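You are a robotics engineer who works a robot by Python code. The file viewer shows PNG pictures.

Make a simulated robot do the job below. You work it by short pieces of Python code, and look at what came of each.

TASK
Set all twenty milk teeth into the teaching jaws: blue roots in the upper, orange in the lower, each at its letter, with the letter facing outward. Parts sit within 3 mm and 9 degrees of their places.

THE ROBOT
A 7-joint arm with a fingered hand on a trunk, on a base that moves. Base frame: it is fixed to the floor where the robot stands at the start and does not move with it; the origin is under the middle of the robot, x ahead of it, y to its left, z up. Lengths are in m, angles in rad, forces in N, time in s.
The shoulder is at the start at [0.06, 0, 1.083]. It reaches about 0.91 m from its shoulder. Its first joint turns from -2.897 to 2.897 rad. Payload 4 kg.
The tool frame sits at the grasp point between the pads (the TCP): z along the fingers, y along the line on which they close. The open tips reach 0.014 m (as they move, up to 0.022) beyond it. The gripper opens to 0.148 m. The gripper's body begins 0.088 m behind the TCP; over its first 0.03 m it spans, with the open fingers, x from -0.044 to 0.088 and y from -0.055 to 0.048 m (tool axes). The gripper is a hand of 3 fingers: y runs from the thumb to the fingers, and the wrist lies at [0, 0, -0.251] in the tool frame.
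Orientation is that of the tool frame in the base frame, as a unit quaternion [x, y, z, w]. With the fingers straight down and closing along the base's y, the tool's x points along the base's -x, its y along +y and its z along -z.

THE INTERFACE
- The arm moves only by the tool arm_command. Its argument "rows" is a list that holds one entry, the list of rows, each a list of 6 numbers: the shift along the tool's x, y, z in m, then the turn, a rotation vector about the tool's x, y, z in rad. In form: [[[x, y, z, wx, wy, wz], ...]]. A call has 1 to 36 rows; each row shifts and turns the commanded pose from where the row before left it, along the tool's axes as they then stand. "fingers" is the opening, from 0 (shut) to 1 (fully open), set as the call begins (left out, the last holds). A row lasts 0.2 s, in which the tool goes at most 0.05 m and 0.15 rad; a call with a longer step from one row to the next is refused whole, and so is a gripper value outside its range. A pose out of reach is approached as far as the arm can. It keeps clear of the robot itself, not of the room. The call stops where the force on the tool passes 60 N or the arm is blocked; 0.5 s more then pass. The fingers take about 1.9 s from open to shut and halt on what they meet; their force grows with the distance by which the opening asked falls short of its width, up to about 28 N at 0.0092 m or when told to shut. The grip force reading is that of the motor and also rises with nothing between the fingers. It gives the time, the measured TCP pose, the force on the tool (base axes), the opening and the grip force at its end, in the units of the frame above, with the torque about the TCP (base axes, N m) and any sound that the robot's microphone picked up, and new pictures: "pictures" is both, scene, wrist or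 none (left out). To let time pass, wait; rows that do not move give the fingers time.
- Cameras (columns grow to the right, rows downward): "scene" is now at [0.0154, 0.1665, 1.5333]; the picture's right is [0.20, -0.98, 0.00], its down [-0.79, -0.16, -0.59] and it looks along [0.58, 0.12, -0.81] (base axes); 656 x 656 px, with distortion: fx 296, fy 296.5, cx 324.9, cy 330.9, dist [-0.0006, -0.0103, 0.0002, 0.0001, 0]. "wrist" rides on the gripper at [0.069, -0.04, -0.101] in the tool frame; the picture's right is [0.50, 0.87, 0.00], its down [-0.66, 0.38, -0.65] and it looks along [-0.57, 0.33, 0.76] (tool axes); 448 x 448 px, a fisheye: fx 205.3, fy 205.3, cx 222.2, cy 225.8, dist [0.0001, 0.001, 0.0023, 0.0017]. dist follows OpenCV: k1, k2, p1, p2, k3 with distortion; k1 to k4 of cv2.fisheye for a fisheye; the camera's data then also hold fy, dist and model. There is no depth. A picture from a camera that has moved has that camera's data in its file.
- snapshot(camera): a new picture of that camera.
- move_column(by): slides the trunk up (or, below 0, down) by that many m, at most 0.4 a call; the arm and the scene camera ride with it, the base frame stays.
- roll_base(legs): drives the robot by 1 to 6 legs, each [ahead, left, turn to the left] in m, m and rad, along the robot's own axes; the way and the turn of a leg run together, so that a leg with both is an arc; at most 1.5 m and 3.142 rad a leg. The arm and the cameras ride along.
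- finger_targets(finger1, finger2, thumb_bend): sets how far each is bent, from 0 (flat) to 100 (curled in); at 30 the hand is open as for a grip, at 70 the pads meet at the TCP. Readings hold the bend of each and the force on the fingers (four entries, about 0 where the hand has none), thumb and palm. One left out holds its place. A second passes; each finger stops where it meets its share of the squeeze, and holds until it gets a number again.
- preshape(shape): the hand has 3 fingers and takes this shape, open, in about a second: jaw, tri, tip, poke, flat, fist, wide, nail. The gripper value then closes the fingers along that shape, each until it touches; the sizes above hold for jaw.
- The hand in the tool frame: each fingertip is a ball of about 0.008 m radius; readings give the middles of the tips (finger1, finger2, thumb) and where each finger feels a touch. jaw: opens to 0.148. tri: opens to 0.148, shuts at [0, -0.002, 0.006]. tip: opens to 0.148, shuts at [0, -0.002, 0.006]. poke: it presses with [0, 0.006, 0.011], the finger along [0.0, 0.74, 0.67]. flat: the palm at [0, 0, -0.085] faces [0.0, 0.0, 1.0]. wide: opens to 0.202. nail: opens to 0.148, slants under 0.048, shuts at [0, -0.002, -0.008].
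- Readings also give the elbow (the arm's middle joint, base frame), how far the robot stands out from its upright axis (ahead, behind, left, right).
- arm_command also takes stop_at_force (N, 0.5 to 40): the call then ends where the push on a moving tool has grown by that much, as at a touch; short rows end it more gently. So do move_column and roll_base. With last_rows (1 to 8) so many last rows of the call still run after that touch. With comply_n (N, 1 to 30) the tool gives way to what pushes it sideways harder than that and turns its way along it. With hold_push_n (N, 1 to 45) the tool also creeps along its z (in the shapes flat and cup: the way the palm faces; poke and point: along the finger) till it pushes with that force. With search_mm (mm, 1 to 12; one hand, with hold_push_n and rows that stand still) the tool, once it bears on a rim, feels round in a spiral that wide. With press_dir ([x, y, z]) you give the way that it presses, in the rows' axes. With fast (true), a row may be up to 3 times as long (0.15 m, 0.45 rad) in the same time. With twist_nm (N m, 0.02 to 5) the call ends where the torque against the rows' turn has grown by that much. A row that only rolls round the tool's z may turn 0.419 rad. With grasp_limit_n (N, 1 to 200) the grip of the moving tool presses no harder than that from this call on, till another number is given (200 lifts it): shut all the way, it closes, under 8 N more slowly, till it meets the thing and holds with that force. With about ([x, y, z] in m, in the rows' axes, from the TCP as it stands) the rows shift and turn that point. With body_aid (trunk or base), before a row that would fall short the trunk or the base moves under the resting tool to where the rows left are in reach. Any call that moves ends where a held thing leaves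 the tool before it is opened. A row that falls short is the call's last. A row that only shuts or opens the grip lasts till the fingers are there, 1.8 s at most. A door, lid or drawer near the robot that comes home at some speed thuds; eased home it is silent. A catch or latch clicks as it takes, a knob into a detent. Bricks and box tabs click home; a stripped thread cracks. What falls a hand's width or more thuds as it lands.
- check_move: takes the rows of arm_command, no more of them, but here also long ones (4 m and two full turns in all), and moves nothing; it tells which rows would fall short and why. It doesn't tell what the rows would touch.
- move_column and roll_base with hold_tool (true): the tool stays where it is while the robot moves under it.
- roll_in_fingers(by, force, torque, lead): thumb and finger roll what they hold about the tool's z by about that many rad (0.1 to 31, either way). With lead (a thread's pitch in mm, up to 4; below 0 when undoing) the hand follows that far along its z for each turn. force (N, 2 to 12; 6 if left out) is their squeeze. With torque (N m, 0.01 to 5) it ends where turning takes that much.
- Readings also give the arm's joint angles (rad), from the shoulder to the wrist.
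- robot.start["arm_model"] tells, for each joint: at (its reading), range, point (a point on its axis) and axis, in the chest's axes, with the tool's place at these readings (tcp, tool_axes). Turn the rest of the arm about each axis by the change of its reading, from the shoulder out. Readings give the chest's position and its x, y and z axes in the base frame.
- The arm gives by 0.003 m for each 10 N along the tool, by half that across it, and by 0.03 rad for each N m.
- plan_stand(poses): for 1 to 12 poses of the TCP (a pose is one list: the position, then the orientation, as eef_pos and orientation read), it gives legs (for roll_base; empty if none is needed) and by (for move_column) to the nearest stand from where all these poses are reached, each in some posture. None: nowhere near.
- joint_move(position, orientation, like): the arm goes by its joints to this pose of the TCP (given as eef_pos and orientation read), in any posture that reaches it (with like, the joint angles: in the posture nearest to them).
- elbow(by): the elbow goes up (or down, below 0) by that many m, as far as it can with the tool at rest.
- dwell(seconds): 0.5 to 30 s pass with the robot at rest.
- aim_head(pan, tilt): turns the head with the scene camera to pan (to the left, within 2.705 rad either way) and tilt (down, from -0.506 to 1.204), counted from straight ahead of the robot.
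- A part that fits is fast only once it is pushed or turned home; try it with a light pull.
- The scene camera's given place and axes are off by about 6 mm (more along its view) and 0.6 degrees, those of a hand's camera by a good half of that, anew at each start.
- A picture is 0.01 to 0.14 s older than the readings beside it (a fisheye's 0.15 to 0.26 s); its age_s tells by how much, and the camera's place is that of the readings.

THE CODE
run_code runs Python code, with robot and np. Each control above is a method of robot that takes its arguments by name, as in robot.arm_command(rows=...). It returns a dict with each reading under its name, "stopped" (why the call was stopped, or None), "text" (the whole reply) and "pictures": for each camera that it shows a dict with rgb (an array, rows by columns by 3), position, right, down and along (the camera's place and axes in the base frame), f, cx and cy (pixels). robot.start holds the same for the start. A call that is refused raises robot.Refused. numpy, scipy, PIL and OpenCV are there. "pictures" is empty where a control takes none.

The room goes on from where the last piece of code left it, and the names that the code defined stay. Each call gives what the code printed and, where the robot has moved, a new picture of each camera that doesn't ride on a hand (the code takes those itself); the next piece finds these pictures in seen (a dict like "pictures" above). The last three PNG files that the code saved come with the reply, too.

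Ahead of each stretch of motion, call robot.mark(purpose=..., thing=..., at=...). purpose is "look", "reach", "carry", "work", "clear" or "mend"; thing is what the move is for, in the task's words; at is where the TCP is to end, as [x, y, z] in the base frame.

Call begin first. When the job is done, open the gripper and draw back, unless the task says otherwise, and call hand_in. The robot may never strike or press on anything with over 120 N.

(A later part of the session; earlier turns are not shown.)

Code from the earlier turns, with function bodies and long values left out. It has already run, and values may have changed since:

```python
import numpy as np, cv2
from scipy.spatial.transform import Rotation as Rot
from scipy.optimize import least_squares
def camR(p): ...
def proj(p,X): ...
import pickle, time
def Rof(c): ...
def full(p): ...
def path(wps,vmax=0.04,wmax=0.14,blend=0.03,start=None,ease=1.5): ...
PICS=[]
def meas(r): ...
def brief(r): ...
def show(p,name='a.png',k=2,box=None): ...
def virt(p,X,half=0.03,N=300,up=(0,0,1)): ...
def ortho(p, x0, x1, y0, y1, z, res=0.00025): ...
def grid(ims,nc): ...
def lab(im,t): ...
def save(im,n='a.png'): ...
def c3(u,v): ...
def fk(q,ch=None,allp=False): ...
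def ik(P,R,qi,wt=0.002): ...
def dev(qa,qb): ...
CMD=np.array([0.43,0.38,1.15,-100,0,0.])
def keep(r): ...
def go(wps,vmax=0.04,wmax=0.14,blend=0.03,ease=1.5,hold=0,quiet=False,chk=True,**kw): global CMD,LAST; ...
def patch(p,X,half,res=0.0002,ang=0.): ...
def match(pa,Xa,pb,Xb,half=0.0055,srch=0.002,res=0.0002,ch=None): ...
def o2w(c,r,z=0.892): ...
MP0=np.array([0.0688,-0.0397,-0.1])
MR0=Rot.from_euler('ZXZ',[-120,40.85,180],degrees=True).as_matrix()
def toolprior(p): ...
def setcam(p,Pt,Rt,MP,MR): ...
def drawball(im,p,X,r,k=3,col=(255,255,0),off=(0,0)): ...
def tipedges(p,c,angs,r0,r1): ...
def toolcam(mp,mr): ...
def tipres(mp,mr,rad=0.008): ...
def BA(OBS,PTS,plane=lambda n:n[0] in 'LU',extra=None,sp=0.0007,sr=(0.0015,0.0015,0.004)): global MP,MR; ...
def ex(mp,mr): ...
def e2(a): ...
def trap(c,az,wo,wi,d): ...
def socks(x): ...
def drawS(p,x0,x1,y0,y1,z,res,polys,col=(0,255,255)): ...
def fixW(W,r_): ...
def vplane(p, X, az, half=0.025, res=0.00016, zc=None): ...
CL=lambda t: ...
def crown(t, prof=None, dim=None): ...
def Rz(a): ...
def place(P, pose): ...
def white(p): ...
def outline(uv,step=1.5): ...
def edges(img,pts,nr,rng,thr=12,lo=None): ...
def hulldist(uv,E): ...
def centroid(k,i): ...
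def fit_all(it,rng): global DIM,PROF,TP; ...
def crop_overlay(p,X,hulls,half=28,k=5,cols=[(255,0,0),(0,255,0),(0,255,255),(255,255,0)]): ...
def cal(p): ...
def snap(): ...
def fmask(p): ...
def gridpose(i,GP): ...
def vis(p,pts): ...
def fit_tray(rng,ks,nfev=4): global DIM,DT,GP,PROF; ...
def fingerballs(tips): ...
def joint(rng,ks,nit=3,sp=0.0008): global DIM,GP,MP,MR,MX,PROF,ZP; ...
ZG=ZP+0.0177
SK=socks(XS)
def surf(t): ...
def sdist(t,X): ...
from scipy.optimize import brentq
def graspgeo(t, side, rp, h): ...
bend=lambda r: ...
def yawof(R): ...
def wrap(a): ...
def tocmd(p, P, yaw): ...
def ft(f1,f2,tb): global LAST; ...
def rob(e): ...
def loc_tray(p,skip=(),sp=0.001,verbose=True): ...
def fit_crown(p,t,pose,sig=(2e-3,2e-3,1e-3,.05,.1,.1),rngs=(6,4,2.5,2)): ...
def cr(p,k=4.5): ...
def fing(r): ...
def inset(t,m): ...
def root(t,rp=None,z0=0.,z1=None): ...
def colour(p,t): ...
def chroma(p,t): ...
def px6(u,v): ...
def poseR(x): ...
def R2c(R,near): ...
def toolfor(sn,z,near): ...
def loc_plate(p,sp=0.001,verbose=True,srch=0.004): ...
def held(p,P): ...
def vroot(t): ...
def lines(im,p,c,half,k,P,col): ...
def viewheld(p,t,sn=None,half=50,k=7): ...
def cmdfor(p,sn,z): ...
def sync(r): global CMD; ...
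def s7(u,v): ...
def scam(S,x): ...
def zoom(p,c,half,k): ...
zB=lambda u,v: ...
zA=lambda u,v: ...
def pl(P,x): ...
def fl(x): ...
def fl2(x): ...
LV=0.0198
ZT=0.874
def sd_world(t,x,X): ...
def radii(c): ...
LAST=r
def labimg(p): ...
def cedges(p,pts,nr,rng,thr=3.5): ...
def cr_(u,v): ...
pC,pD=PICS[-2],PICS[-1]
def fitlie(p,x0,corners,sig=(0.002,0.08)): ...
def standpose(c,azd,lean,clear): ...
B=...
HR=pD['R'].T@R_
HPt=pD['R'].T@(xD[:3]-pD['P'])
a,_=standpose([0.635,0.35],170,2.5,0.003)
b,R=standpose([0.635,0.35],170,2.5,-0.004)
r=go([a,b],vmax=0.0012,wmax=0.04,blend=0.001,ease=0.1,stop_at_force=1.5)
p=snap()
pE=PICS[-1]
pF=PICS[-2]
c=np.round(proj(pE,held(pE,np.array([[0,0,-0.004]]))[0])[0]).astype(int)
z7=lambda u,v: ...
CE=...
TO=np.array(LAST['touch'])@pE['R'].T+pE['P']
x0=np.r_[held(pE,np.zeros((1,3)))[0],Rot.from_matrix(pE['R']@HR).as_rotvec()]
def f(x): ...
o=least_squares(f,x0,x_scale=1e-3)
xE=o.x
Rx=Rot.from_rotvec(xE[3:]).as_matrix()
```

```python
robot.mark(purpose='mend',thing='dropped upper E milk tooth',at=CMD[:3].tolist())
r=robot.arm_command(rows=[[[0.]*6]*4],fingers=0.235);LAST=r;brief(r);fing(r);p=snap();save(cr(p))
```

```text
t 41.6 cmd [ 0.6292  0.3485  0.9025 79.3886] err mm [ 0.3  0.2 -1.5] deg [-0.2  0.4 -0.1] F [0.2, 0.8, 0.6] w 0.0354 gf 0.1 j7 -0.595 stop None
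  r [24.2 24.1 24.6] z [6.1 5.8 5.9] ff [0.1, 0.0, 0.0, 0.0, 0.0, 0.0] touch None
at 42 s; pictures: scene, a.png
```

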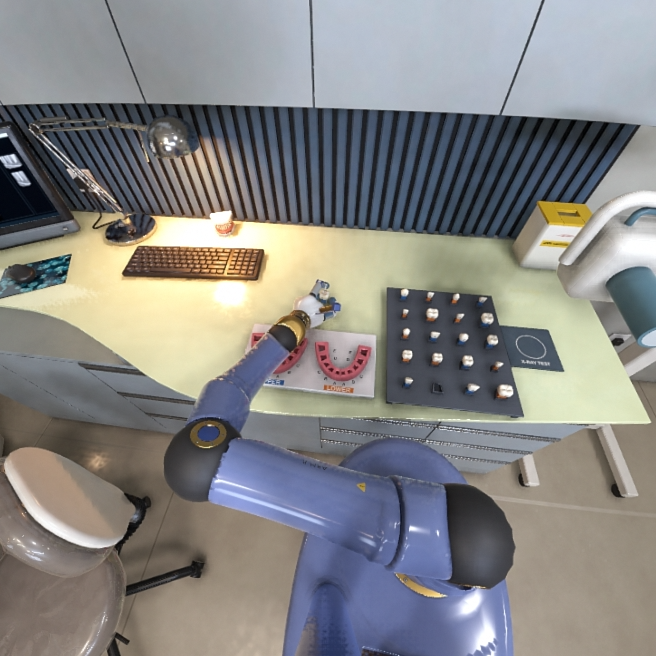

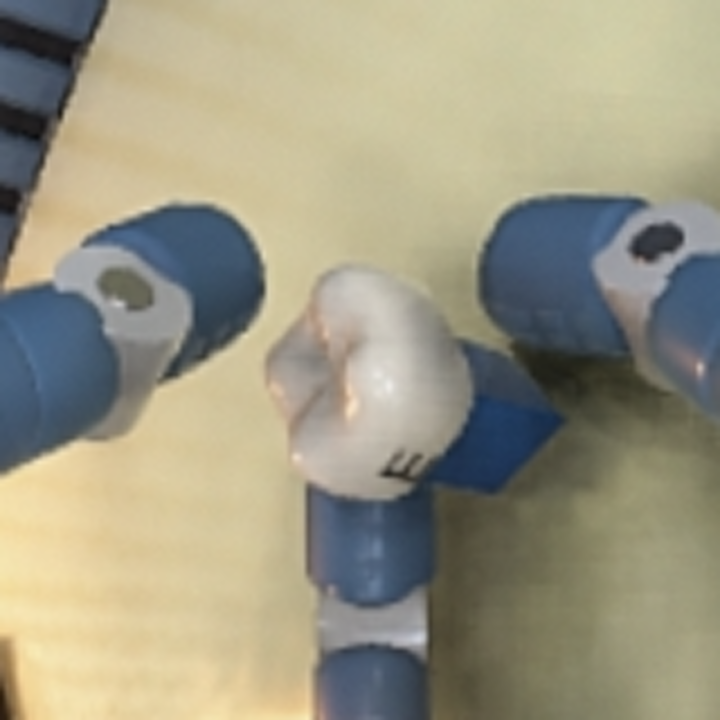

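```python
time.sleep(1.0);p=snap();pG=p
xs=np.r_[0.632,0.3475,ZT+0.0205+0.0005,Rot.from_matrix(Rz(np.radians(170))).as_rotvec()]
save(np.hstack([crop_overlay(p,xs[:3],[pl(crown('UE'),xs),pl(root('UE',z1=-LV),xs)],40,9),crop_overlay(p,xs[:3],[],40,9)]));print(np.round(proj(p,xs[:3])[0]))
```

```text
[230. 217.]
at 42 s; pictures: a.png
```

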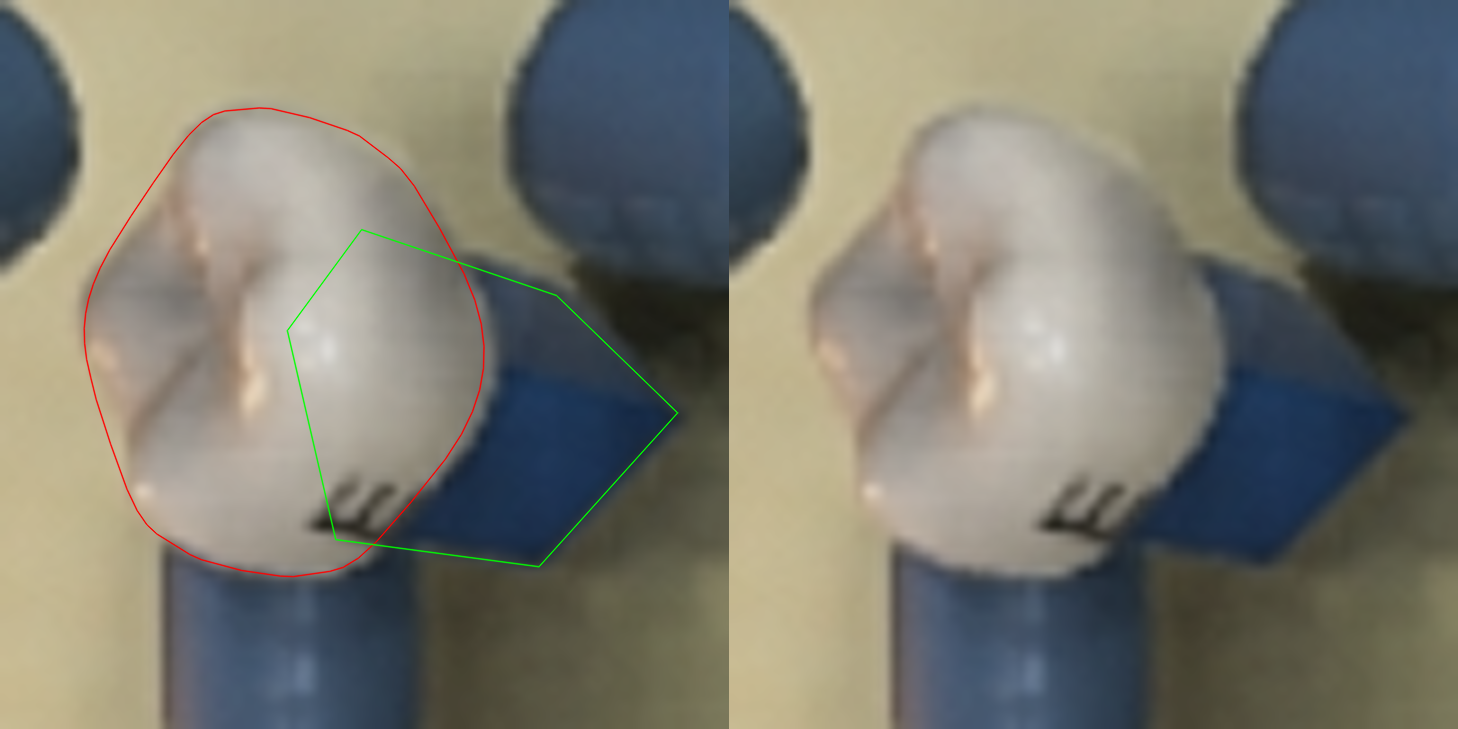

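```python
c0=CMD.copy();bk=np.r_[e2(np.radians(170)),0]
w1=c0.copy();w1[:3]+=bk*0.022+[0,0,0.02]
w2=c0.copy();w2[:3]+=bk*0.03+[0,0,0.045];w2[3]=70;w2[4:]*=0.85
w3=full([0.631,0.3475,0.94,-100])
C=path([w1,w2,w3],vmax=0.015,wmax=0.145,blend=0.01);print(len(C))
tips=np.array([[0.866,0.5,0],[-0.866,0.5,0],[0,-1,0]])*0.030+[0,0,0.006]
print(np.round([min(sd_world('UE',xs,c[:3]+Rof(c)@X)-r_ for X,r_ in fingerballs(tips)) for c in C],4))
robot.mark(purpose='mend',thing='dropped upper E milk tooth',at=w3[:3].tolist())
r=go([w1,w2,w3],vmax=0.015,wmax=0.145,blend=0.01,fingers=0.31);fing(r);print(r['joint angles'])
p=snap();loc_plate(p);show(p,'a.png',3)
```

```text
27
[0.0058 0.0054 0.011  0.02   0.0215 0.0214 0.0213 0.0211 0.021  0.0211 0.021  0.0208 0.0205 0.0203 0.0202 0.0203 0.0204 0.0206 0.021  0.0206 0.0202 0.0201
 0.0202 0.0204 0.0205 0.0202 0.0198]
t 47.5 cmd [   0.631     0.3475    0.94   -100.    ] err mm [ 0.1 -1.2 -0.2] deg [-0.3  0.7  0. ] F [-0.6, -0.2, 0.2] w 0.0464 gf 0.0 j7 0.469 stop None
  r [31.  30.8 31.3] z [5.7 5.9 6.2] ff [0.0, 0.1, 0.0, 0.1, 0.0, 0.1] touch None
[-0.723, 0.955, -0.496, 0.991, 0.417, 1.292, 0.469]
loc_plate n 1 rms px 0.02 d [ 0.3 -0.  -0.3] [ 0.   -0.01  0.04] P-cmd [-0.1 -0.7 -0.1] [-0.19  0.59 -0.09]
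at 47 s; pictures: scene, a.png
```

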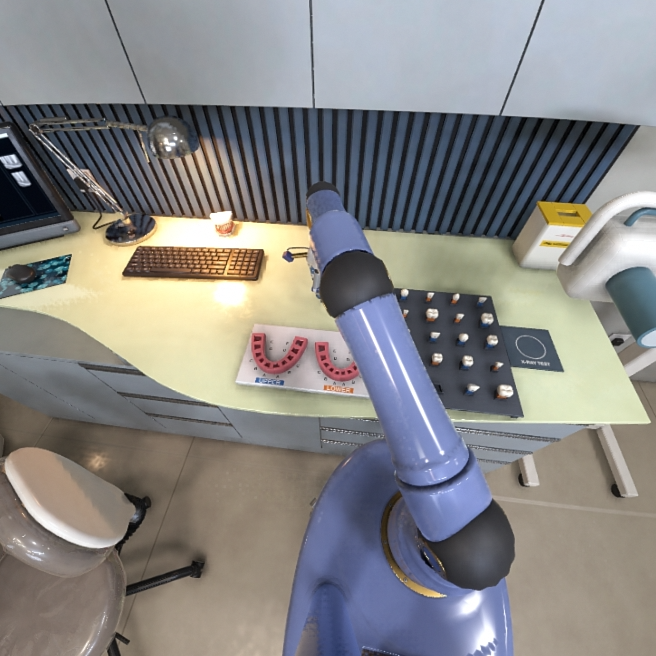

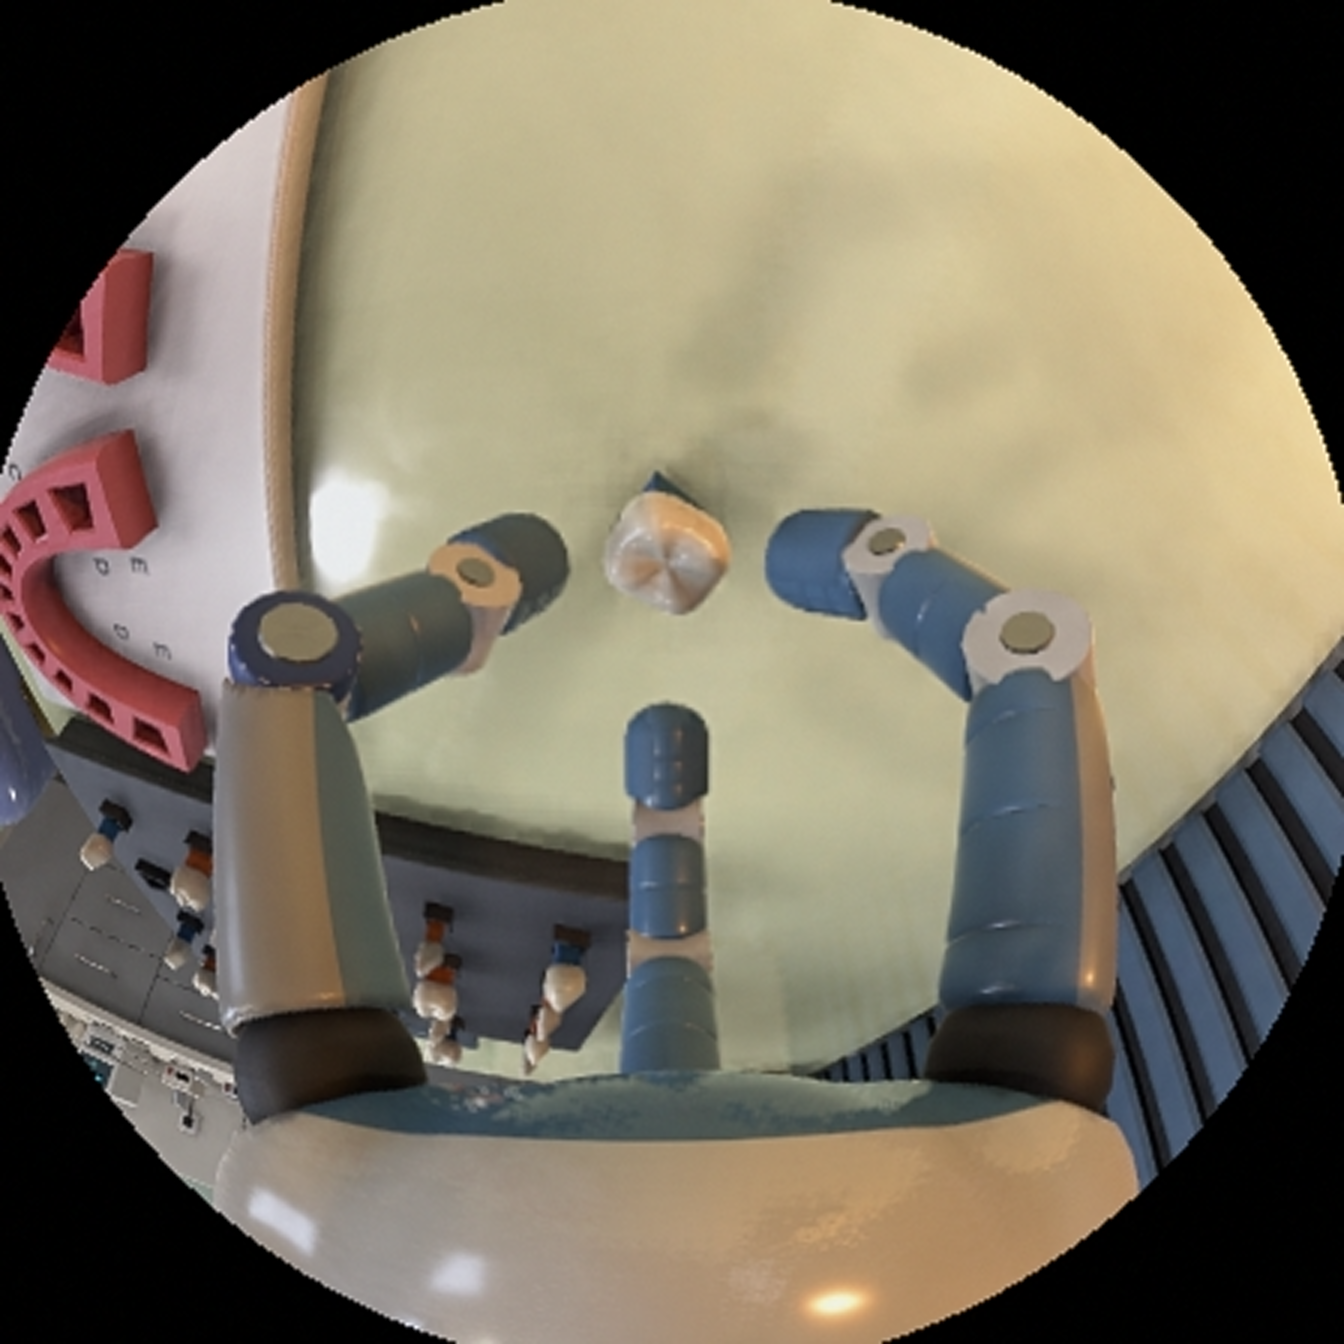

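```python
pH=p
def resync(p):
    # let my record of the command follow the pose that the picture shows
    global CMD
    CMD=np.r_[p['P'],R2c(p['R'],CMD[3])];p['cmd']=CMD.copy()
def fitstand(ps,x,t='UE'):
    for rg in (3,2,1.5):
        ED=[]
        for q in ps:
            C=place(crown(t),x);Rr=place(root(t,z0=-0.002,z1=-LV),x)
            pts,nr=outline(proj(q,C),1.2);E1,ok=cedges(q,pts,nr,rg);E1=E1[ok&vis(q,pts)&(hulldist(proj(q,Rr),pts)>1)]
            pts,nr=outline(proj(q,Rr),0.8);E2,ok=cedges(q,pts,nr,rg);E2=E2[ok&vis(q,pts)&(hulldist(proj(q,C),pts)>1.5)];ED.append((E1,E2))
        def f(y):
            x=np.r_[y,0,0];return np.concatenate([np.r_[rob(hulldist(proj(q,place(crown(t),x)),E1)/0.9),rob(hulldist(proj(q,place(root(t,z0=-0.002,z1=-LV),x)),E2)/0.6)] for q,(E1,E2) in zip(ps,ED)])
        x=np.r_[least_squares(f,x[:4],x_scale=1e-3).x,0,0]
    return x
xS=fitstand([pG,pH],np.array([0.632,0.3475,0.895,np.radians(170),0,0]));print(xS,np.degrees(xS[3]))
def centric(t,h,azs,rad=0.0075):
    # azs: azimuths of the three fingers in the tooth frame; returns the TCP's xy there and the common radius
    def radii(c): return np.array([brentq(lambda r_:sdist(t,np.r_[c+r_*e2(a),h])-rad,0.004,0.05) for a in np.radians(azs)])
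    o=least_squares(lambda c:(radii(c*1e-3-0.01)-radii(c*1e-3-0.01).mean())*1e3,np.array([10.,10.]),diff_step=0.02);c=o.x*1e-3-0.01;return c,radii(c).mean()
c,rc=centric('UE',0.0075,[0,120,240]);print(c,rc)
resync(pH)
tgt=[*(xS[:2]+Rz(xS[3])[:2,:2]@c),xS[2]+0.0075+0.006,np.degrees(xS[3])-270,0,0];print(tgt)
robot.mark(purpose='mend',thing='dropped upper E milk tooth',at=tgt[:3])
r=go([tgt],vmax=0.015,fingers=0.26);fing(r);pI=p=snap()
xS2=fitstand([pI],xS);print(xS2,np.degrees(xS2[3]))
save(np.hstack([crop_overlay(q,xS[:3],[place(crown('UE'),xS),place(root('UE',z1=-LV),xS)],40,6) for q in (pG,pH,pI)]))
```

```text
[0.6316 0.347  0.8949 2.9233 0.     0.    ] 167.4918335063586
[-0.0003 -0.    ] 0.022190574359122996
[np.float64(0.6318821745761822), np.float64(0.34692171245617903), np.float64(0.9083710477214524), np.float64(-102.5081664936414), 0, 0]
t 48.7 cmd [   0.6319    0.3469    0.9084 -102.5082] err mm [-0.3  1.3  0.4] deg [-0.2 -0.3  0.3] F [0.4, -0.3, -0.6] w 0.0379 gf 0.1 j7 0.497 stop None
  r [27.1 26.5 28.3] z [5.9 6.4 6. ] ff [0.0, 0.1, 0.0, 0.0, 0.0, 0.1] touch None
[0.6307 0.3467 0.8921 2.9645 0.     0.    ] 169.85523351209636
at 49 s; pictures: scene, a.png
```

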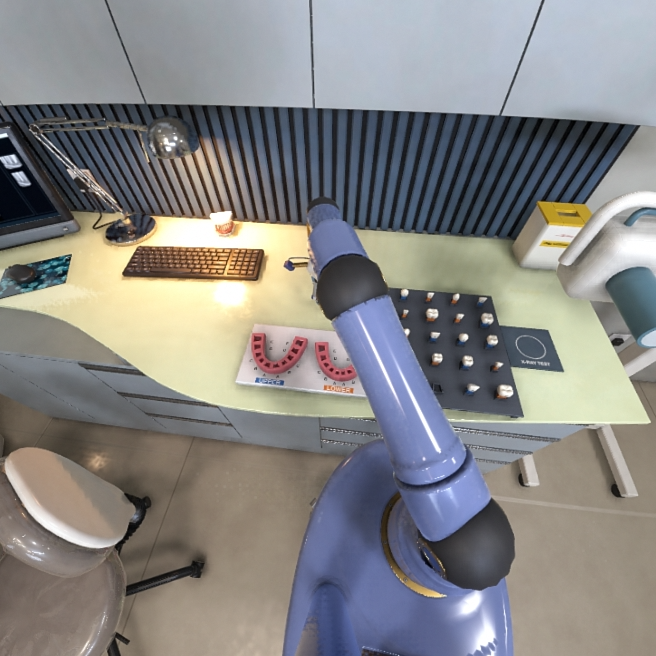

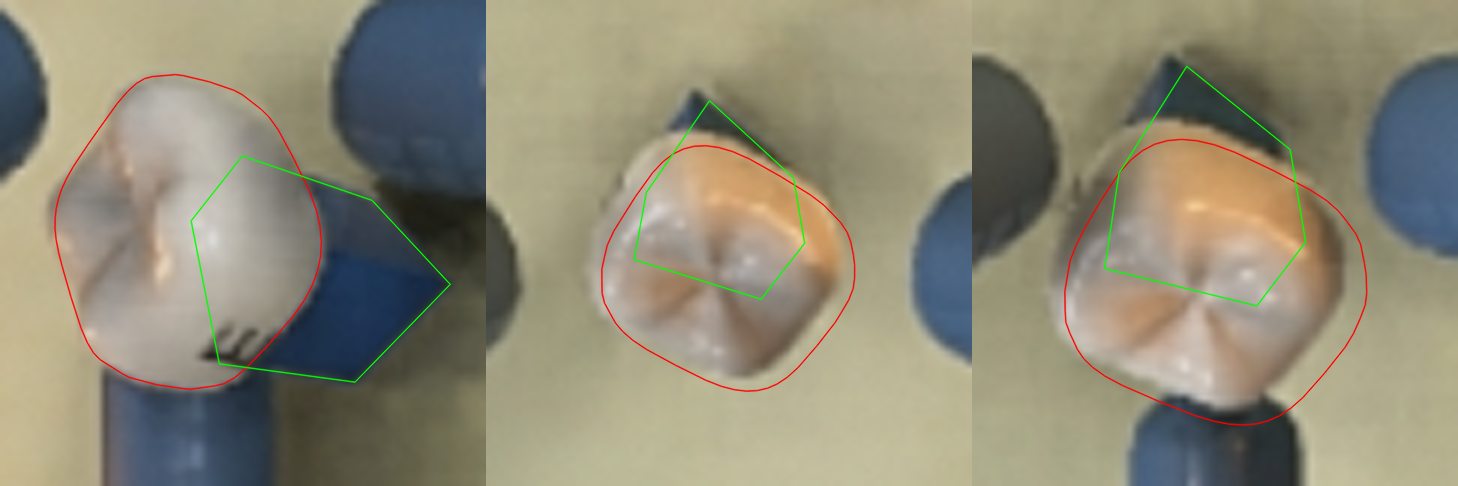

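```python
TZ=0.0077  # fingertip height in my camera-based tool frame
xS=fitstand([pH,pI],np.array([0.6298,0.348,0.8935,np.radians(170),0,0]));print(xS,np.degrees(xS[3]))
tgt=tocmd(pI,[*(xS[:2]+Rz(xS[3])[:2,:2]@c),xS[2]+0.007+TZ],np.degrees(xS[3])-270);print(tgt,CMD)
im0=crop_overlay(pI,xS[:3],[place(crown('UE'),xS),place(root('UE',z1=-LV),xS)],40,6)
robot.mark(purpose='mend',thing='dropped upper E milk tooth',at=tgt[:3])
r=go([tgt],ease=0,hold=4,fingers=0.0,grasp_limit_n=12);fing(r);pJ=p=snap()
save(np.hstack([im0,zoom(pI,(222,200),40,6),zoom(pJ,(222,200),40,6)]))
```

```text
[0.6297 0.3474 0.8928 2.9718 0.     0.    ] 170.2726037513555
[np.float64(0.6299814971592739), np.float64(0.3465855521519721), np.float64(0.9073271303078604), np.float64(-99.85054258454409)] [   0.6319    0.3469    0.9084 -102.5082    0.        0.    ]
t 50.0 cmd [  0.63     0.3466   0.9073 -99.8505] err mm [ 0.5  0.7 -0.9] deg [-0.1 -0.2  0. ] F [0.2, -0.1, 0.0] w 0.0244 gf 12.4 j7 0.454 stop None
  r [20.2 18.7 19.5] z [4.8 5.  6.8] ff [10.3, 9.8, 0.1, 0.0, 9.7, 0.0] touch [[0.0128, 0.0074, 0.0048], [-0.0112, 0.0079, 0.0053], [0.0001, -0.0133, 0.0048]]
at 50 s; pictures: scene, a.png
```

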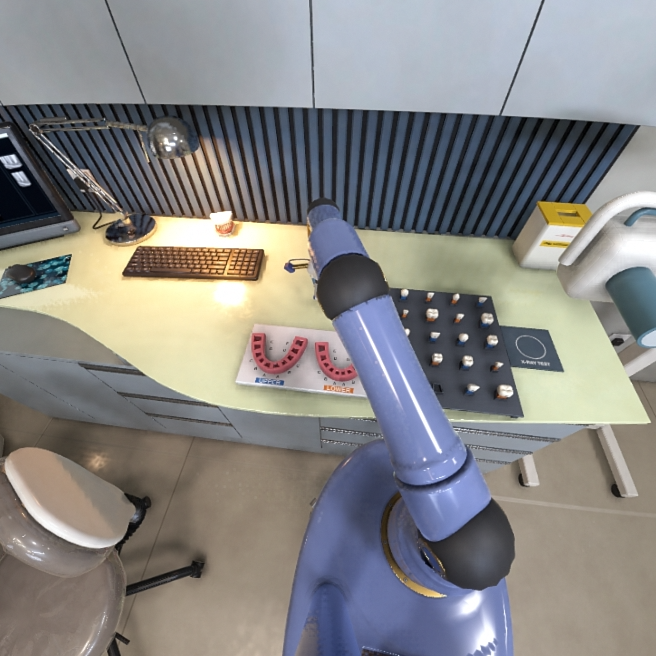

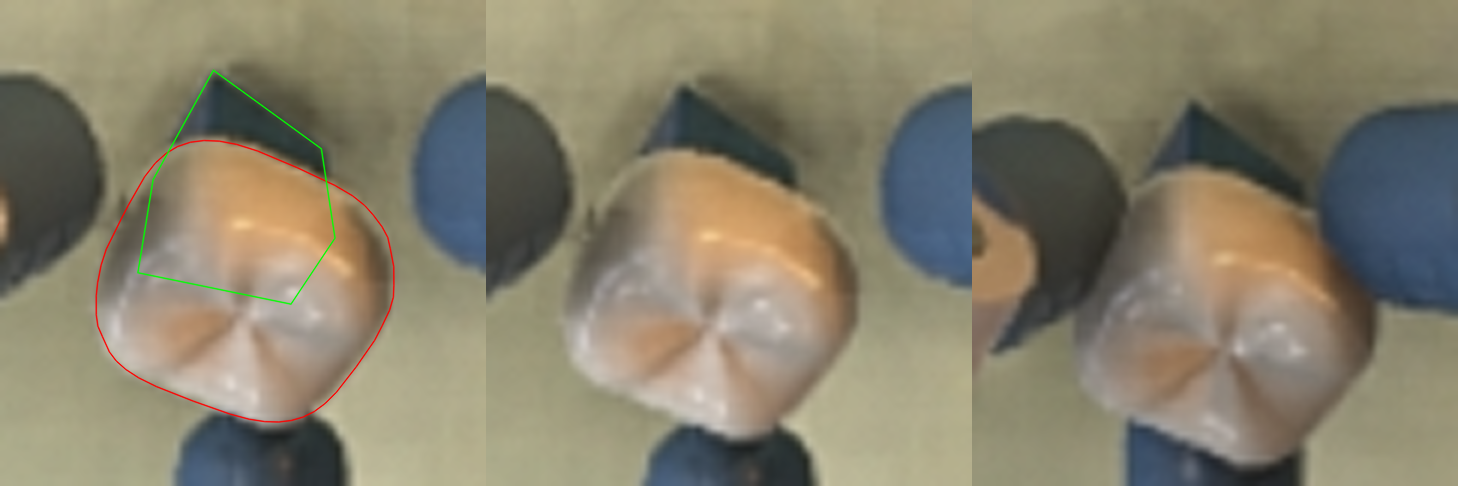

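```python
RF=np.diag([-1.,1,-1])   # 'hand frame': tool frame flipped so z is up, origin TCP
def handcam(p):
    q=dict(p);q['position']=RF@MP;q['right'],q['down'],q['along']=(RF@MR).T;labimg(p);q['lab']=p['lab'];fmask(p);q['fm']=p['fm'];return q
def w2h(p,x):
    Rw=p['R']@RF;R=Rw.T@poseR(x);z=R[:,2];ax=np.cross([0,0,1.],z);sn=np.linalg.norm(ax);rv=ax/max(sn,1e-12)*np.arcsin(sn);R1=Rot.from_rotvec(-rv).as_matrix()@R
    return np.r_[Rw.T@(x[:3]-p['P']),np.arctan2(R1[1,0],R1[0,0]),rv[:2]]
def sethand(h):
    global HR,HPt,HH
    HH=h.copy();HR=RF@poseR(h);HPt=RF@h[:3]
def inhand(p,t,h0,start=None,sig=(2e-3,2e-3,0.3e-3,0.05,0.08,0.08),rngs=(4,3,2,1.5),name='a.png',extra=None,draw=True,sn=None):
    q=handcam(p);h=(h0 if start is None else start).copy();C0=crown(t);R0_=root(t,z0=-0.002,z1=-LV)
    for rg in rngs:
        C=proj(q,place(C0,h));Rr=proj(q,place(R0_,h))
        pts,nr=outline(C,1.2);E1,ok=cedges(q,pts,nr,rg);E1=E1[ok&vis(q,pts)&(hulldist(Rr,pts)>1)]
        pts,nr=outline(Rr,0.8);E2,ok=cedges(q,pts,nr,rg);E2=E2[ok&vis(q,pts)&(hulldist(C,pts)>2)]
        def f(h):
            r_=[(h-h0)/np.array(sig),rob(hulldist(proj(q,place(C0,h)),E1)/0.7)*0.6,rob(hulldist(proj(q,place(R0_,h)),E2)/0.4)*0.6]
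            if extra is not None: r_.append(extra(q,h))
            return np.concatenate(r_)
        o=least_squares(f,h,x_scale=1e-3,max_nfev=15);h=o.x
    tip=lambda h:place(np.array([[0,0,-0.0205]]),h)[0]
    print('inhand d',((h-h0)[:3]*1e3).round(1),'yaw,tilts',np.degrees(h-h0)[3:].round(1),'tip d',((tip(h)-tip(h0))*1e3).round(1),'n',len(E1),len(E2),'rms',np.sqrt(np.mean(hulldist(proj(q,place(C0,h)),E1)**2)).round(2),np.sqrt(np.mean(hulldist(proj(q,place(R0_,h)),E2)**2)).round(2) if len(E2) else None)
    if draw:
        half,k=40,8;X=place(np.array([[0,0,-0.003]]),h)[0];c=np.round(proj(q,X)[0]).astype(int);im=crop_overlay(q,X,[place(C0,h),place(R0_,h)],half,k)
        for e in np.vstack([E1,E2]): cv2.circle(im,tuple(np.round((e-(c-half)+.5)*k-.5).astype(int).tolist()),1,(255,255,0),-1)
        if sn: lines(im,p,c,half,k,np.c_[trap(**SK[sn]),np.full(4,ZG)],(0,255,255))
        save(np.hstack([im,crop_overlay(q,X,[],half,k)]),name)
    return h
hI=w2h(pI,xS);print(hI);h=inhand(pI,'UE',hI)
hJ=w2h(pJ,xS);hJ[2]=hI[2]+0.0011;print(hJ,w2h(pJ,xS));h=inhand(pJ,'UE',hJ,name='b.png')
```

```text
[ 0.0007 -0.0021 -0.0157 -1.5244 -0.0056  0.0001]
inhand d [ 0.3  0.  -0.2] yaw,tilts [-0.5 -0.2  1. ] tip d [-0.  -0.  -0.2] n 78 48 rms 0.55 0.29
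[-0.0004 -0.0005 -0.0146 -1.5691 -0.0044 -0.0015] [-0.0004 -0.0005 -0.0136 -1.5691 -0.0044 -0.0015]
inhand d [2.1 1.9 0.1] yaw,tilts [ 1.2 -1.2  2.4] tip d [1.2 1.5 0.2] n 29 50 rms 0.44 0.34
at 50 s; pictures: a.png, b.png
```

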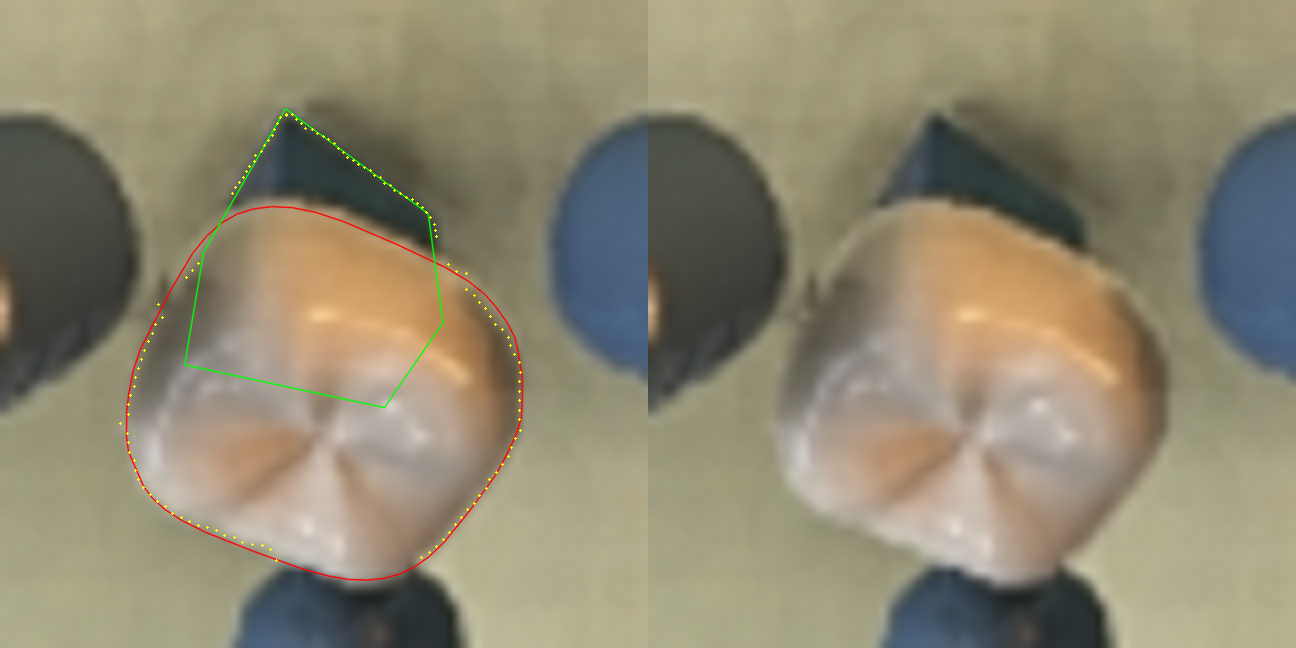

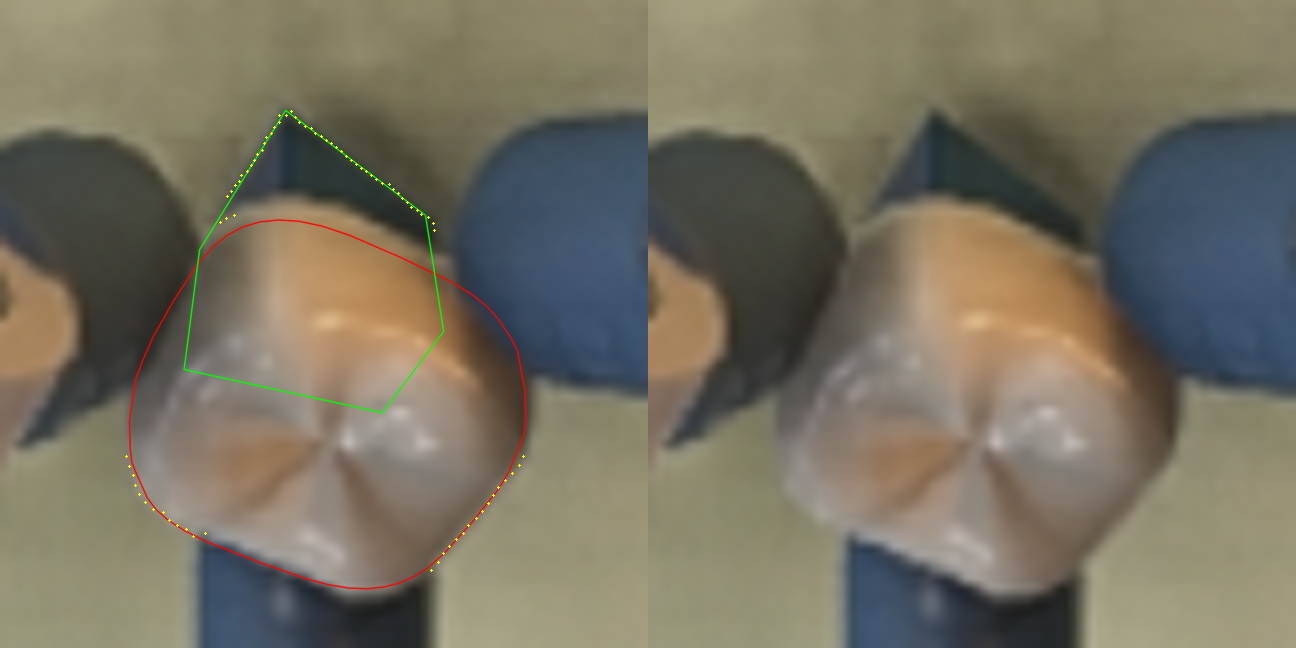

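```python
for k,p in enumerate(PICS):
    Pf,Rf=fk(p['q']);Rg=camR(dict(right=p['g'][1],down=p['g'][2],along=p['g'][3]))@MR0.T
    print(k,Pf,'fk-cmd',((Pf-p['cmd'][:3])*1e3).round(1),'eef-fk',((p['eef']-Pf)*1e3).round(1),'cam-fk',((p['g'][0]-Rg@MP0-Pf)*1e3).round(1),'P-fk',((p['P']-Pf)*1e3).round(1),'rot g-fk',np.degrees(Rot.from_matrix(Rg@Rf.T).as_rotvec()).round(2),'P-fk',np.degrees(Rot.from_matrix(p['R']@Rf.T).as_rotvec()).round(2))
```

```text
0 [ 0.4396 -0.0585  0.9839] fk-cmd [-0.4  1.5 -1.1] eef-fk [0.1 0.2 0.8] cam-fk [ 1.3 -1.9  0. ] P-fk [ 0.6 -0.4  0.3] rot g-fk [ 0.03 -0.05 -0.04] P-fk [-0.06 -0.1  -0.07]
1 [0.4906 0.1023 0.9691] fk-cmd [ 0.6  2.3 -0.9] eef-fk [-0.1  0.  -1.1] cam-fk [-0.3  0.1 -0.9] P-fk [-0.5 -0.7 -0. ] rot g-fk [-0.06 -0.    0.07] P-fk [ 0.14  0.04 -0.39]
2 [0.4708 0.2714 0.9531] fk-cmd [ 0.8  1.4 -1.9] eef-fk [ 0.8 -0.1 -0.9] cam-fk [-1.  -0.9  0.8] P-fk [ 0.1 -0.1  0. ] rot g-fk [-0.03 -0.04  0.17] P-fk [-0.14 -0.07 -0.03]
3 [0.4628 0.3296 0.9541] fk-cmd [ 0.  -0.  -0.4] eef-fk [ 0.2 -0.1 -1.5] cam-fk [ 0.5 -0.4 -1.2] P-fk [ 0.7  0.1 -1.5] rot g-fk [-0.12  0.01 -0.12] P-fk [ 0.01 -0.03  0.05]
4 [0.4307 0.386  0.9505] fk-cmd [0.7 1.  0.5] eef-fk [-1.2 -0.6 -1.4] cam-fk [ 0.9 -2.2 -0.2] P-fk [-0.6 -1.  -0.8] rot g-fk [-0.11  0.07 -0.08] P-fk [-0.09  0.07  0.5 ]
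5 [0.4044 0.0365 0.9738] fk-cmd [-0.6 -0.5  1.8] eef-fk [-1.3  0.4 -0.3] cam-fk [ 0.5 -0.6 -1.4] P-fk [ 0.2  0.3 -1. ] rot g-fk [-0.04  0.01  0.2 ] P-fk [-0.02  0.12  0.15]
6 [0.4044 0.0367 0.9347] fk-cmd [0.3 0.5 0.4] eef-fk [-0.3  0.1  0.4] cam-fk [-0.4 -1.2 -1.2] P-fk [-0.6 -0.8  1.3] rot g-fk [0.07 0.04 0.04] P-fk [-0.13  0.12 -0.08]
7 [0.4036 0.0368 0.9345] fk-cmd [-0.6  0.7  0.2] eef-fk [ 0.4 -0.   1. ] cam-fk [ 0.3 -1.3 -0.6] P-fk [ 0.5 -0.7 -0.2] rot g-fk [ 0.07 -0.09  0.05] P-fk [-0.14  0.04 -0.09]
8 [0.4043 0.0367 0.9355] fk-cmd [0.1 0.5 1.2] eef-fk [-0.9 -0.7 -0.3] cam-fk [-0.  -1.7 -0.5] P-fk [-0.6 -0.6 -0.7] rot g-fk [-0.02  0.09  0.03] P-fk [-0.14  0.2  -0.06]
9 [0.4036 0.0368 0.9345] fk-cmd [-0.6  0.7  0.2] eef-fk [ 0.2 -0.8  0.2] cam-fk [ 1.3 -0.1 -0.3] P-fk [ 0.5 -0.7 -0.1] rot g-fk [-0.04  0.04 -0.01] P-fk [-0.12  0.1  -0.08]
10 [0.4038 0.0372 0.9355] fk-cmd [-0.4  1.   1.2] eef-fk [-0.8 -1.3  0. ] cam-fk [ 0.1 -1.8 -0.9] P-fk [-0.4 -1.1 -0.4] rot g-fk [ 0.01  0.02 -0.12] P-fk [-0.11  0.1  -0.19]
11 [0.4034 0.0362 0.9851] fk-cmd [-0.8  0.   0.1] eef-fk [-0.3 -0.7  0.4] cam-fk [ 0.6 -1.3 -0.7] P-fk [ 0.6 -0.6 -1.8] rot g-fk [-0.04 -0.02  0.  ] P-fk [-0.12  0.06  0.01]
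12 [0.4502 0.3858 0.9486] fk-cmd [-0.1 -0.8 -0.7] eef-fk [0.7 0.1 0.2] cam-fk [ 1.4 -1.2  0.1] P-fk [-0.7  1.1  0.6] rot g-fk [ 0.01 -0.08  0.08] P-fk [ 0.02 -0.1  -0.14]
13 [0.451  0.3868 0.9402] fk-cmd [-0.   0.4 13.2] eef-fk [ 0.6  0.6 -0.2] cam-fk [ 1.1 -1.   0.9] P-fk [-0.5  0.6  0.1] rot g-fk [ 0.16 -0.05 -0.02] P-fk [ 0.09 -0.09 -0.12]
14 [0.451  0.3868 0.9402] fk-cmd [-0.  -0.3 -0.1] eef-fk [ 0.6  0.6 -0.2] cam-fk [ 1.1 -1.   0.9] P-fk [-0.5  0.6  0.1] rot g-fk [ 0.16 -0.05 -0.03] P-fk [ 0.09 -0.09 -0.12]
15 [0.6159 0.3586 0.9254] fk-cmd [ 0.9 -1.4  0.4] eef-fk [-0.4 -0.2 -1.2] cam-fk [-0.2 -0.8 -0. ] P-fk [-0.8  1.2  0.2] rot g-fk [0.03 0.15 0.04] P-fk [ 0.04  0.16 -0.55]
16 [0.6104 0.3605 0.8948] fk-cmd [ 0.2 -1.4 -0.2] eef-fk [-1.4  0.7 -0.5] cam-fk [-0.2 -0.1  0.1] P-fk [-0.5  0.2 -0.3] rot g-fk [-0.05 -0.03  0.01] P-fk [-0.05 -0.03  0.01]
17 [0.6107 0.3606 0.8959] fk-cmd [ 0.5 -1.3  1. ] eef-fk [-1.6  0.6 -1.6] cam-fk [-0.5 -0.2 -1.1] P-fk [-0.7  0.1 -1. ] rot g-fk [-0.09  0.07  0.03] P-fk [-0.09  0.07  0.03]
18 [0.6297 0.3477 0.9114] fk-cmd [ 0.6 -1.3  1.2] eef-fk [-1.   0.4 -0.7] cam-fk [ 0.9  0.6 -1.1] P-fk [-0.   0.3 -0.7] rot g-fk [ 0.13 -0.16 -0.04] P-fk [ 0.13 -0.16 -0.04]
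19 [0.6291 0.3483 0.9033] fk-cmd [-0.1 -0.2  0.8] eef-fk [ 0.4  0.5 -2.5] cam-fk [ 0.4 -2.  -1.8] P-fk [ 0.3 -0.5 -1.6] rot g-fk [-0.03 -0.04 -0.06] P-fk [-0.03 -0.04 -0.06]
20 [0.6291 0.3483 0.9033] fk-cmd [-0.1 -0.2  0.8] eef-fk [ 0.4  0.4 -2.3] cam-fk [ 0.4 -2.1 -1.7] P-fk [ 0.3 -0.6 -1.5] rot g-fk [-0.03 -0.05 -0.07] P-fk [-0.03 -0.05 -0.07]
21 [0.6291 0.3483 0.9033] fk-cmd [-0.1 -0.2  0.8] eef-fk [ 0.4  0.4 -2.3] cam-fk [ 0.4 -2.1 -1.7] P-fk [ 0.3 -0.6 -1.5] rot g-fk [-0.03 -0.05 -0.07] P-fk [-0.03 -0.05 -0.07]
22 [0.6302 0.3474 0.9405] fk-cmd [-0.7  0.6  0.6] eef-fk [ 0.9 -1.1 -0.7] cam-fk [ 0.4 -0.7  0.1] P-fk [ 0.7 -0.6 -0.6] rot g-fk [-0.04  0.08 -0.15] P-fk [-0.04  0.07 -0.11]
23 [0.6315 0.3474 0.9079] fk-cmd [-0.4  0.5 -0.4] eef-fk [0.1 0.8 0.9] cam-fk [0.9 0.  1.3] P-fk [0.3 0.3 0.6] rot g-fk [ 0.03 -0.06 -0.06] P-fk [ 0.03 -0.06 -0.06]
24 [0.6296 0.3472 0.9066] fk-cmd [-0.4  0.6 -0.8] eef-fk [ 0.9  0.1 -0.2] cam-fk [ 0.3 -1.1 -0.1] P-fk [ 0.4 -0.4 -0.2] rot g-fk [ 0.05 -0.03 -0.04] P-fk [ 0.05 -0.03 -0.04]
at 50 s; pictures: none, as the robot has not moved
```

```python
def toolprior(p):
    Rt=camR(dict(right=p['g'][1],down=p['g'][2],along=p['g'][3]))@MR0.T
    Pf,Rf=fk(p['q']);Rm=Rot.from_rotvec(0.5*Rot.from_matrix(Rf@Rt.T).as_rotvec()).as_matrix()@Rt
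    return 0.6*(Pf-[0,0.0002,0.0004])+0.2*p['eef']+0.2*(p['g'][0]-Rt@MP0+[-0.0004,0.0006,0]),Rm
def inhand(p,t,h0,start=None,sig=(2e-3,2e-3,0.2e-3,0.05,0.08,0.08),rngs=(4,3,2,1.5),name='a.png',extra=None,draw=True,sn=None,ret=False):
    q=handcam(p);h=(h0 if start is None else start).copy();C0=crown(t);R0_=root(t,z0=-0.002,z1=-LV)
    for rg in rngs:
        C=proj(q,place(C0,h));Rr=proj(q,place(R0_,h))
        pts,nr=outline(C,1.2);E1,ok=cedges(q,pts,nr,rg);E1=E1[ok&vis(q,pts)]
        pts,nr=outline(Rr,0.8);E2,ok=cedges(q,pts,nr,rg);E2=E2[ok&vis(q,pts)&(hulldist(C,pts)>rg+1)]
        def f(h):
            r_=[(h-h0)/np.array(sig),rob(hulldist(proj(q,place(C0,h)),E1)/0.7)*0.6,rob(hulldist(proj(q,place(R0_,h)),E2)/0.4)*0.6]
            if extra is not None: r_.append(extra(q,h))
            return np.concatenate(r_)
        o=least_squares(f,h,x_scale=1e-3,max_nfev=15);h=o.x
    tip=lambda h:place(np.array([[0,0,-0.0205]]),h)[0]
    print('inhand d',((h-h0)[:3]*1e3).round(1),'yaw,tilts',np.degrees(h-h0)[3:].round(1),'tip d',((tip(h)-tip(h0))*1e3).round(1),'n',len(E1),len(E2),'rms',np.sqrt(np.mean(hulldist(proj(q,place(C0,h)),E1)**2)).round(2),np.sqrt(np.mean(hulldist(proj(q,place(R0_,h)),E2)**2)).round(2) if len(E2) else None)
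    if draw:
        half,k=40,8;X=place(np.array([[0,0,-0.003]]),h)[0];c=np.round(proj(q,X)[0]).astype(int);im=crop_overlay(q,X,[place(C0,h),place(R0_,h)],half,k)
        for e in np.vstack([E1,E2]): cv2.circle(im,tuple(np.round((e-(c-half)+.5)*k-.5).astype(int).tolist()),1,(255,255,0),-1)
        if sn: lines(im,p,c,half,k,np.c_[trap(**SK[sn]),np.full(4,ZG)],(0,255,255))
        save(np.hstack([im,crop_overlay(q,X,[],half,k)]),name)
    return h
h0=np.array([0,0,-0.013,-np.pi/2,0,0]);h=inhand(pJ,'UE',h0,draw=False);sethand(h)
tgt,_=toolfor('UEr',ZG+0.0205+0.004,-6);print(tgt)
robot.mark(purpose='carry',thing='upper E milk tooth (blue root)',at=tgt[:3].tolist())
up=tgt.copy();up[2]=0.962;u0=CMD.copy();u0[2]=0.955
r=go([u0,up,tgt],blend=0.025);fing(r)
p=snap();loc_plate(p);h=inhand(p,'UE',h0,start=h,sn='UEr');sethand(h)
print(held(p,np.array([[0,0,-0.0205],[0,0,0]]))-np.r_[SK['UEr']['c'],ZG])
```

```text
inhand d [-0.2  0.6  0.1] yaw,tilts [ 1.5 -0.1 -1.6] tip d [0.4 0.6 0.1] n 49 45 rms 0.55 0.21
[ 0.4502  0.3763  0.9457 -7.1415  0.2932  1.5547]
t 53.6 cmd [ 0.4502  0.3763  0.9457 -7.1415] err mm [ 0.   1.1 -0.9] deg [ 0.  -0.3  0. ] F [-0.1, 0.0, -0.5] w 0.0243 gf 12.0 j7 -0.826 stop None
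  r [20.2 18.7 19.3] z [4.8 5.  5.3] ff [11.8, 10.6, 0.0, 0.0, 9.5, 0.0] touch [[0.0133, 0.0082, 0.0053], [-0.0106, 0.0076, 0.0048], [0.0001, -0.0135, 0.0052]]
loc_plate n 13 rms px 0.08 d [-0.8  0.5 -0.5] [-0.04 -0.02 -0.15] P-cmd [-1.3  1.3 -1.4] [ 0.05 -0.3  -0.03]
inhand d [-0.5  1.   0.1] yaw,tilts [ 1.8 -1.4 -0.5] tip d [-0.3  0.5  0.1] n 48 47 rms 0.63 0.26
[[-0.0018  0.0013  0.0026]
 [-0.0015  0.0017  0.0231]]
at 54 s; pictures: scene, a.png
```

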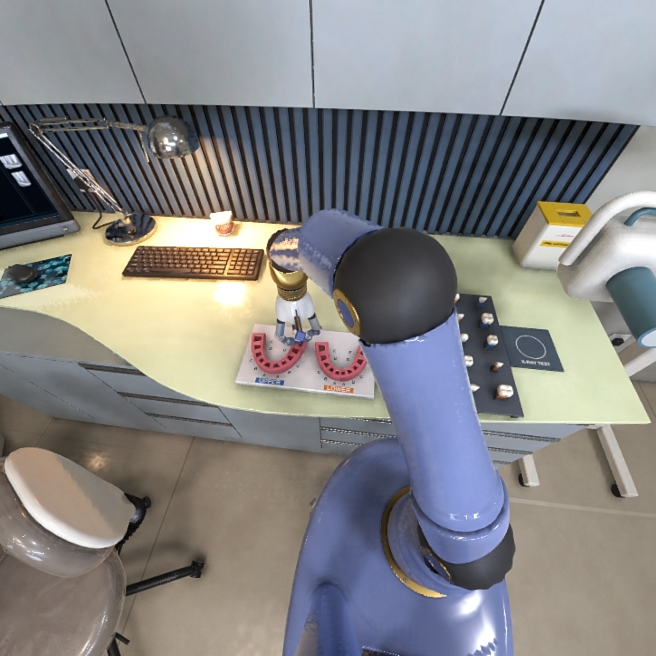

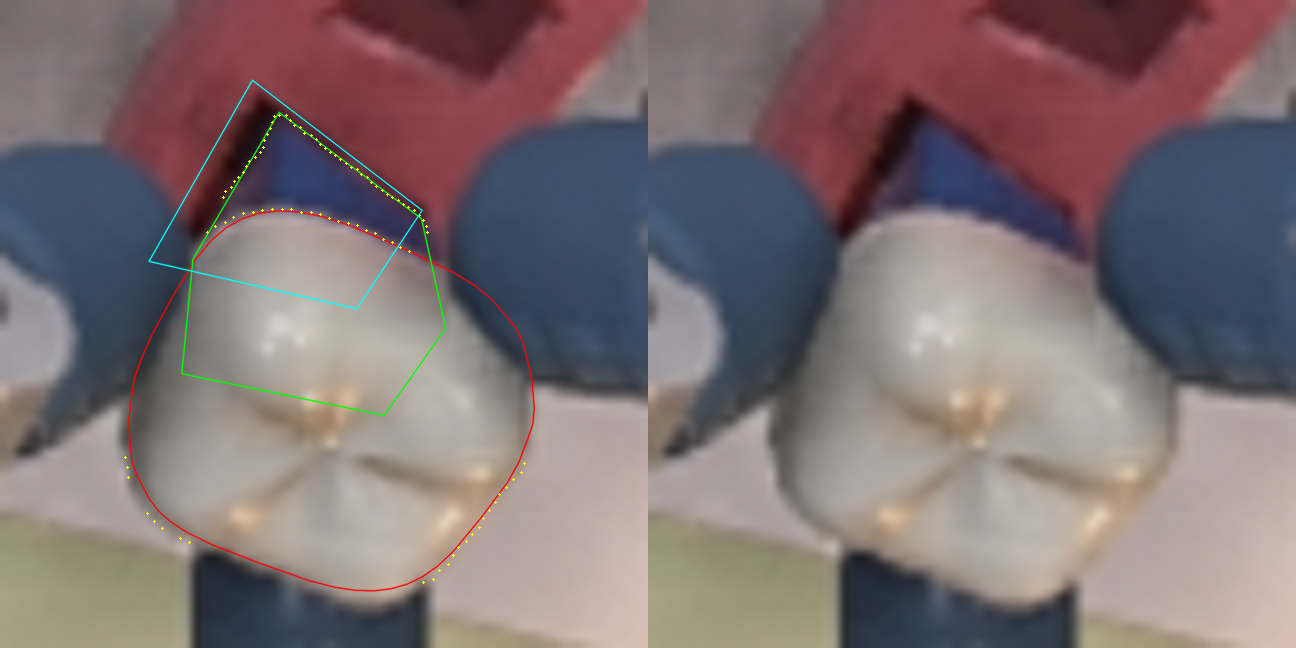

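```python
import re
def after(r,C):
    # keep my record of the command right after a stop
    global CMD
    if r['stopped']:
        Pf,Rf=fk(r['joint angles']);z=0.7*(Pf[2]-0.0004)+0.3*r['eef_pos'][2]
        CMD[2]=z+0.0003*r['contact_force'][2]*-1-ZERR
ZERR=p['P'][2]-p['cmd'][2]
a=cmdfor(p,'UEr',ZG+0.0205+0.002);b=cmdfor(p,'UEr',ZG+0.0205-0.007);print(a,b)
robot.mark(purpose='carry',thing='upper E milk tooth (blue root)',at=b[:3].tolist())
r=go([a,b],vmax=0.0012,blend=0.0003,ease=0.1,stop_at_force=1.5);fing(r);after(r,None)
p=snap();loc_plate(p);h2=inhand(p,'UE',h,sig=(2e-3,2e-3,0.5e-3,0.05,0.08,0.08),sn='UEr')
print(held(p,np.array([[0,0,-0.0205],[0,0,0]]))-np.r_[SK['UEr']['c'],ZG])
```

```text
[ 0.4515  0.3744  0.9451 -7.3748  1.3624  0.6439] [ 0.4515  0.3744  0.9361 -7.3748  1.3624  0.6439]
t 55.9 cmd [ 0.4515  0.3744  0.9361 -7.3748] err mm [-0.3  0.2 -1. ] deg [-0.1 -0.2 -0.1] F [1.1, -0.3, 0.1] w 0.0236 gf 11.9 j7 -0.834 stop None
  r [21.7 18.4 18.3] z [6.3 6.3 4.7] ff [12.6, 10.3, 0.0, 0.0, 8.9, 0.0] touch [[0.0135, 0.0089, 0.0051], [-0.0111, 0.0087, 0.0051], [0.0, -0.0129, 0.0052]]
loc_plate n 12 rms px 0.08 d [-0.2  0.7  0.1] [-0.05 -0.03 -0.06] P-cmd [-1.1  1.2 -0.9] [-0.05 -0.1  -0.13]
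inhand d [0.2 0.6 0.8] yaw,tilts [ 1.   1.  -1.3] tip d [0.7 0.9 0.8] n 57 45 rms 0.52 0.24
[[ 0.0001 -0.0001 -0.0065]
 [ 0.0001 -0.0001  0.014 ]]
at 56 s; pictures: scene, a.png
```

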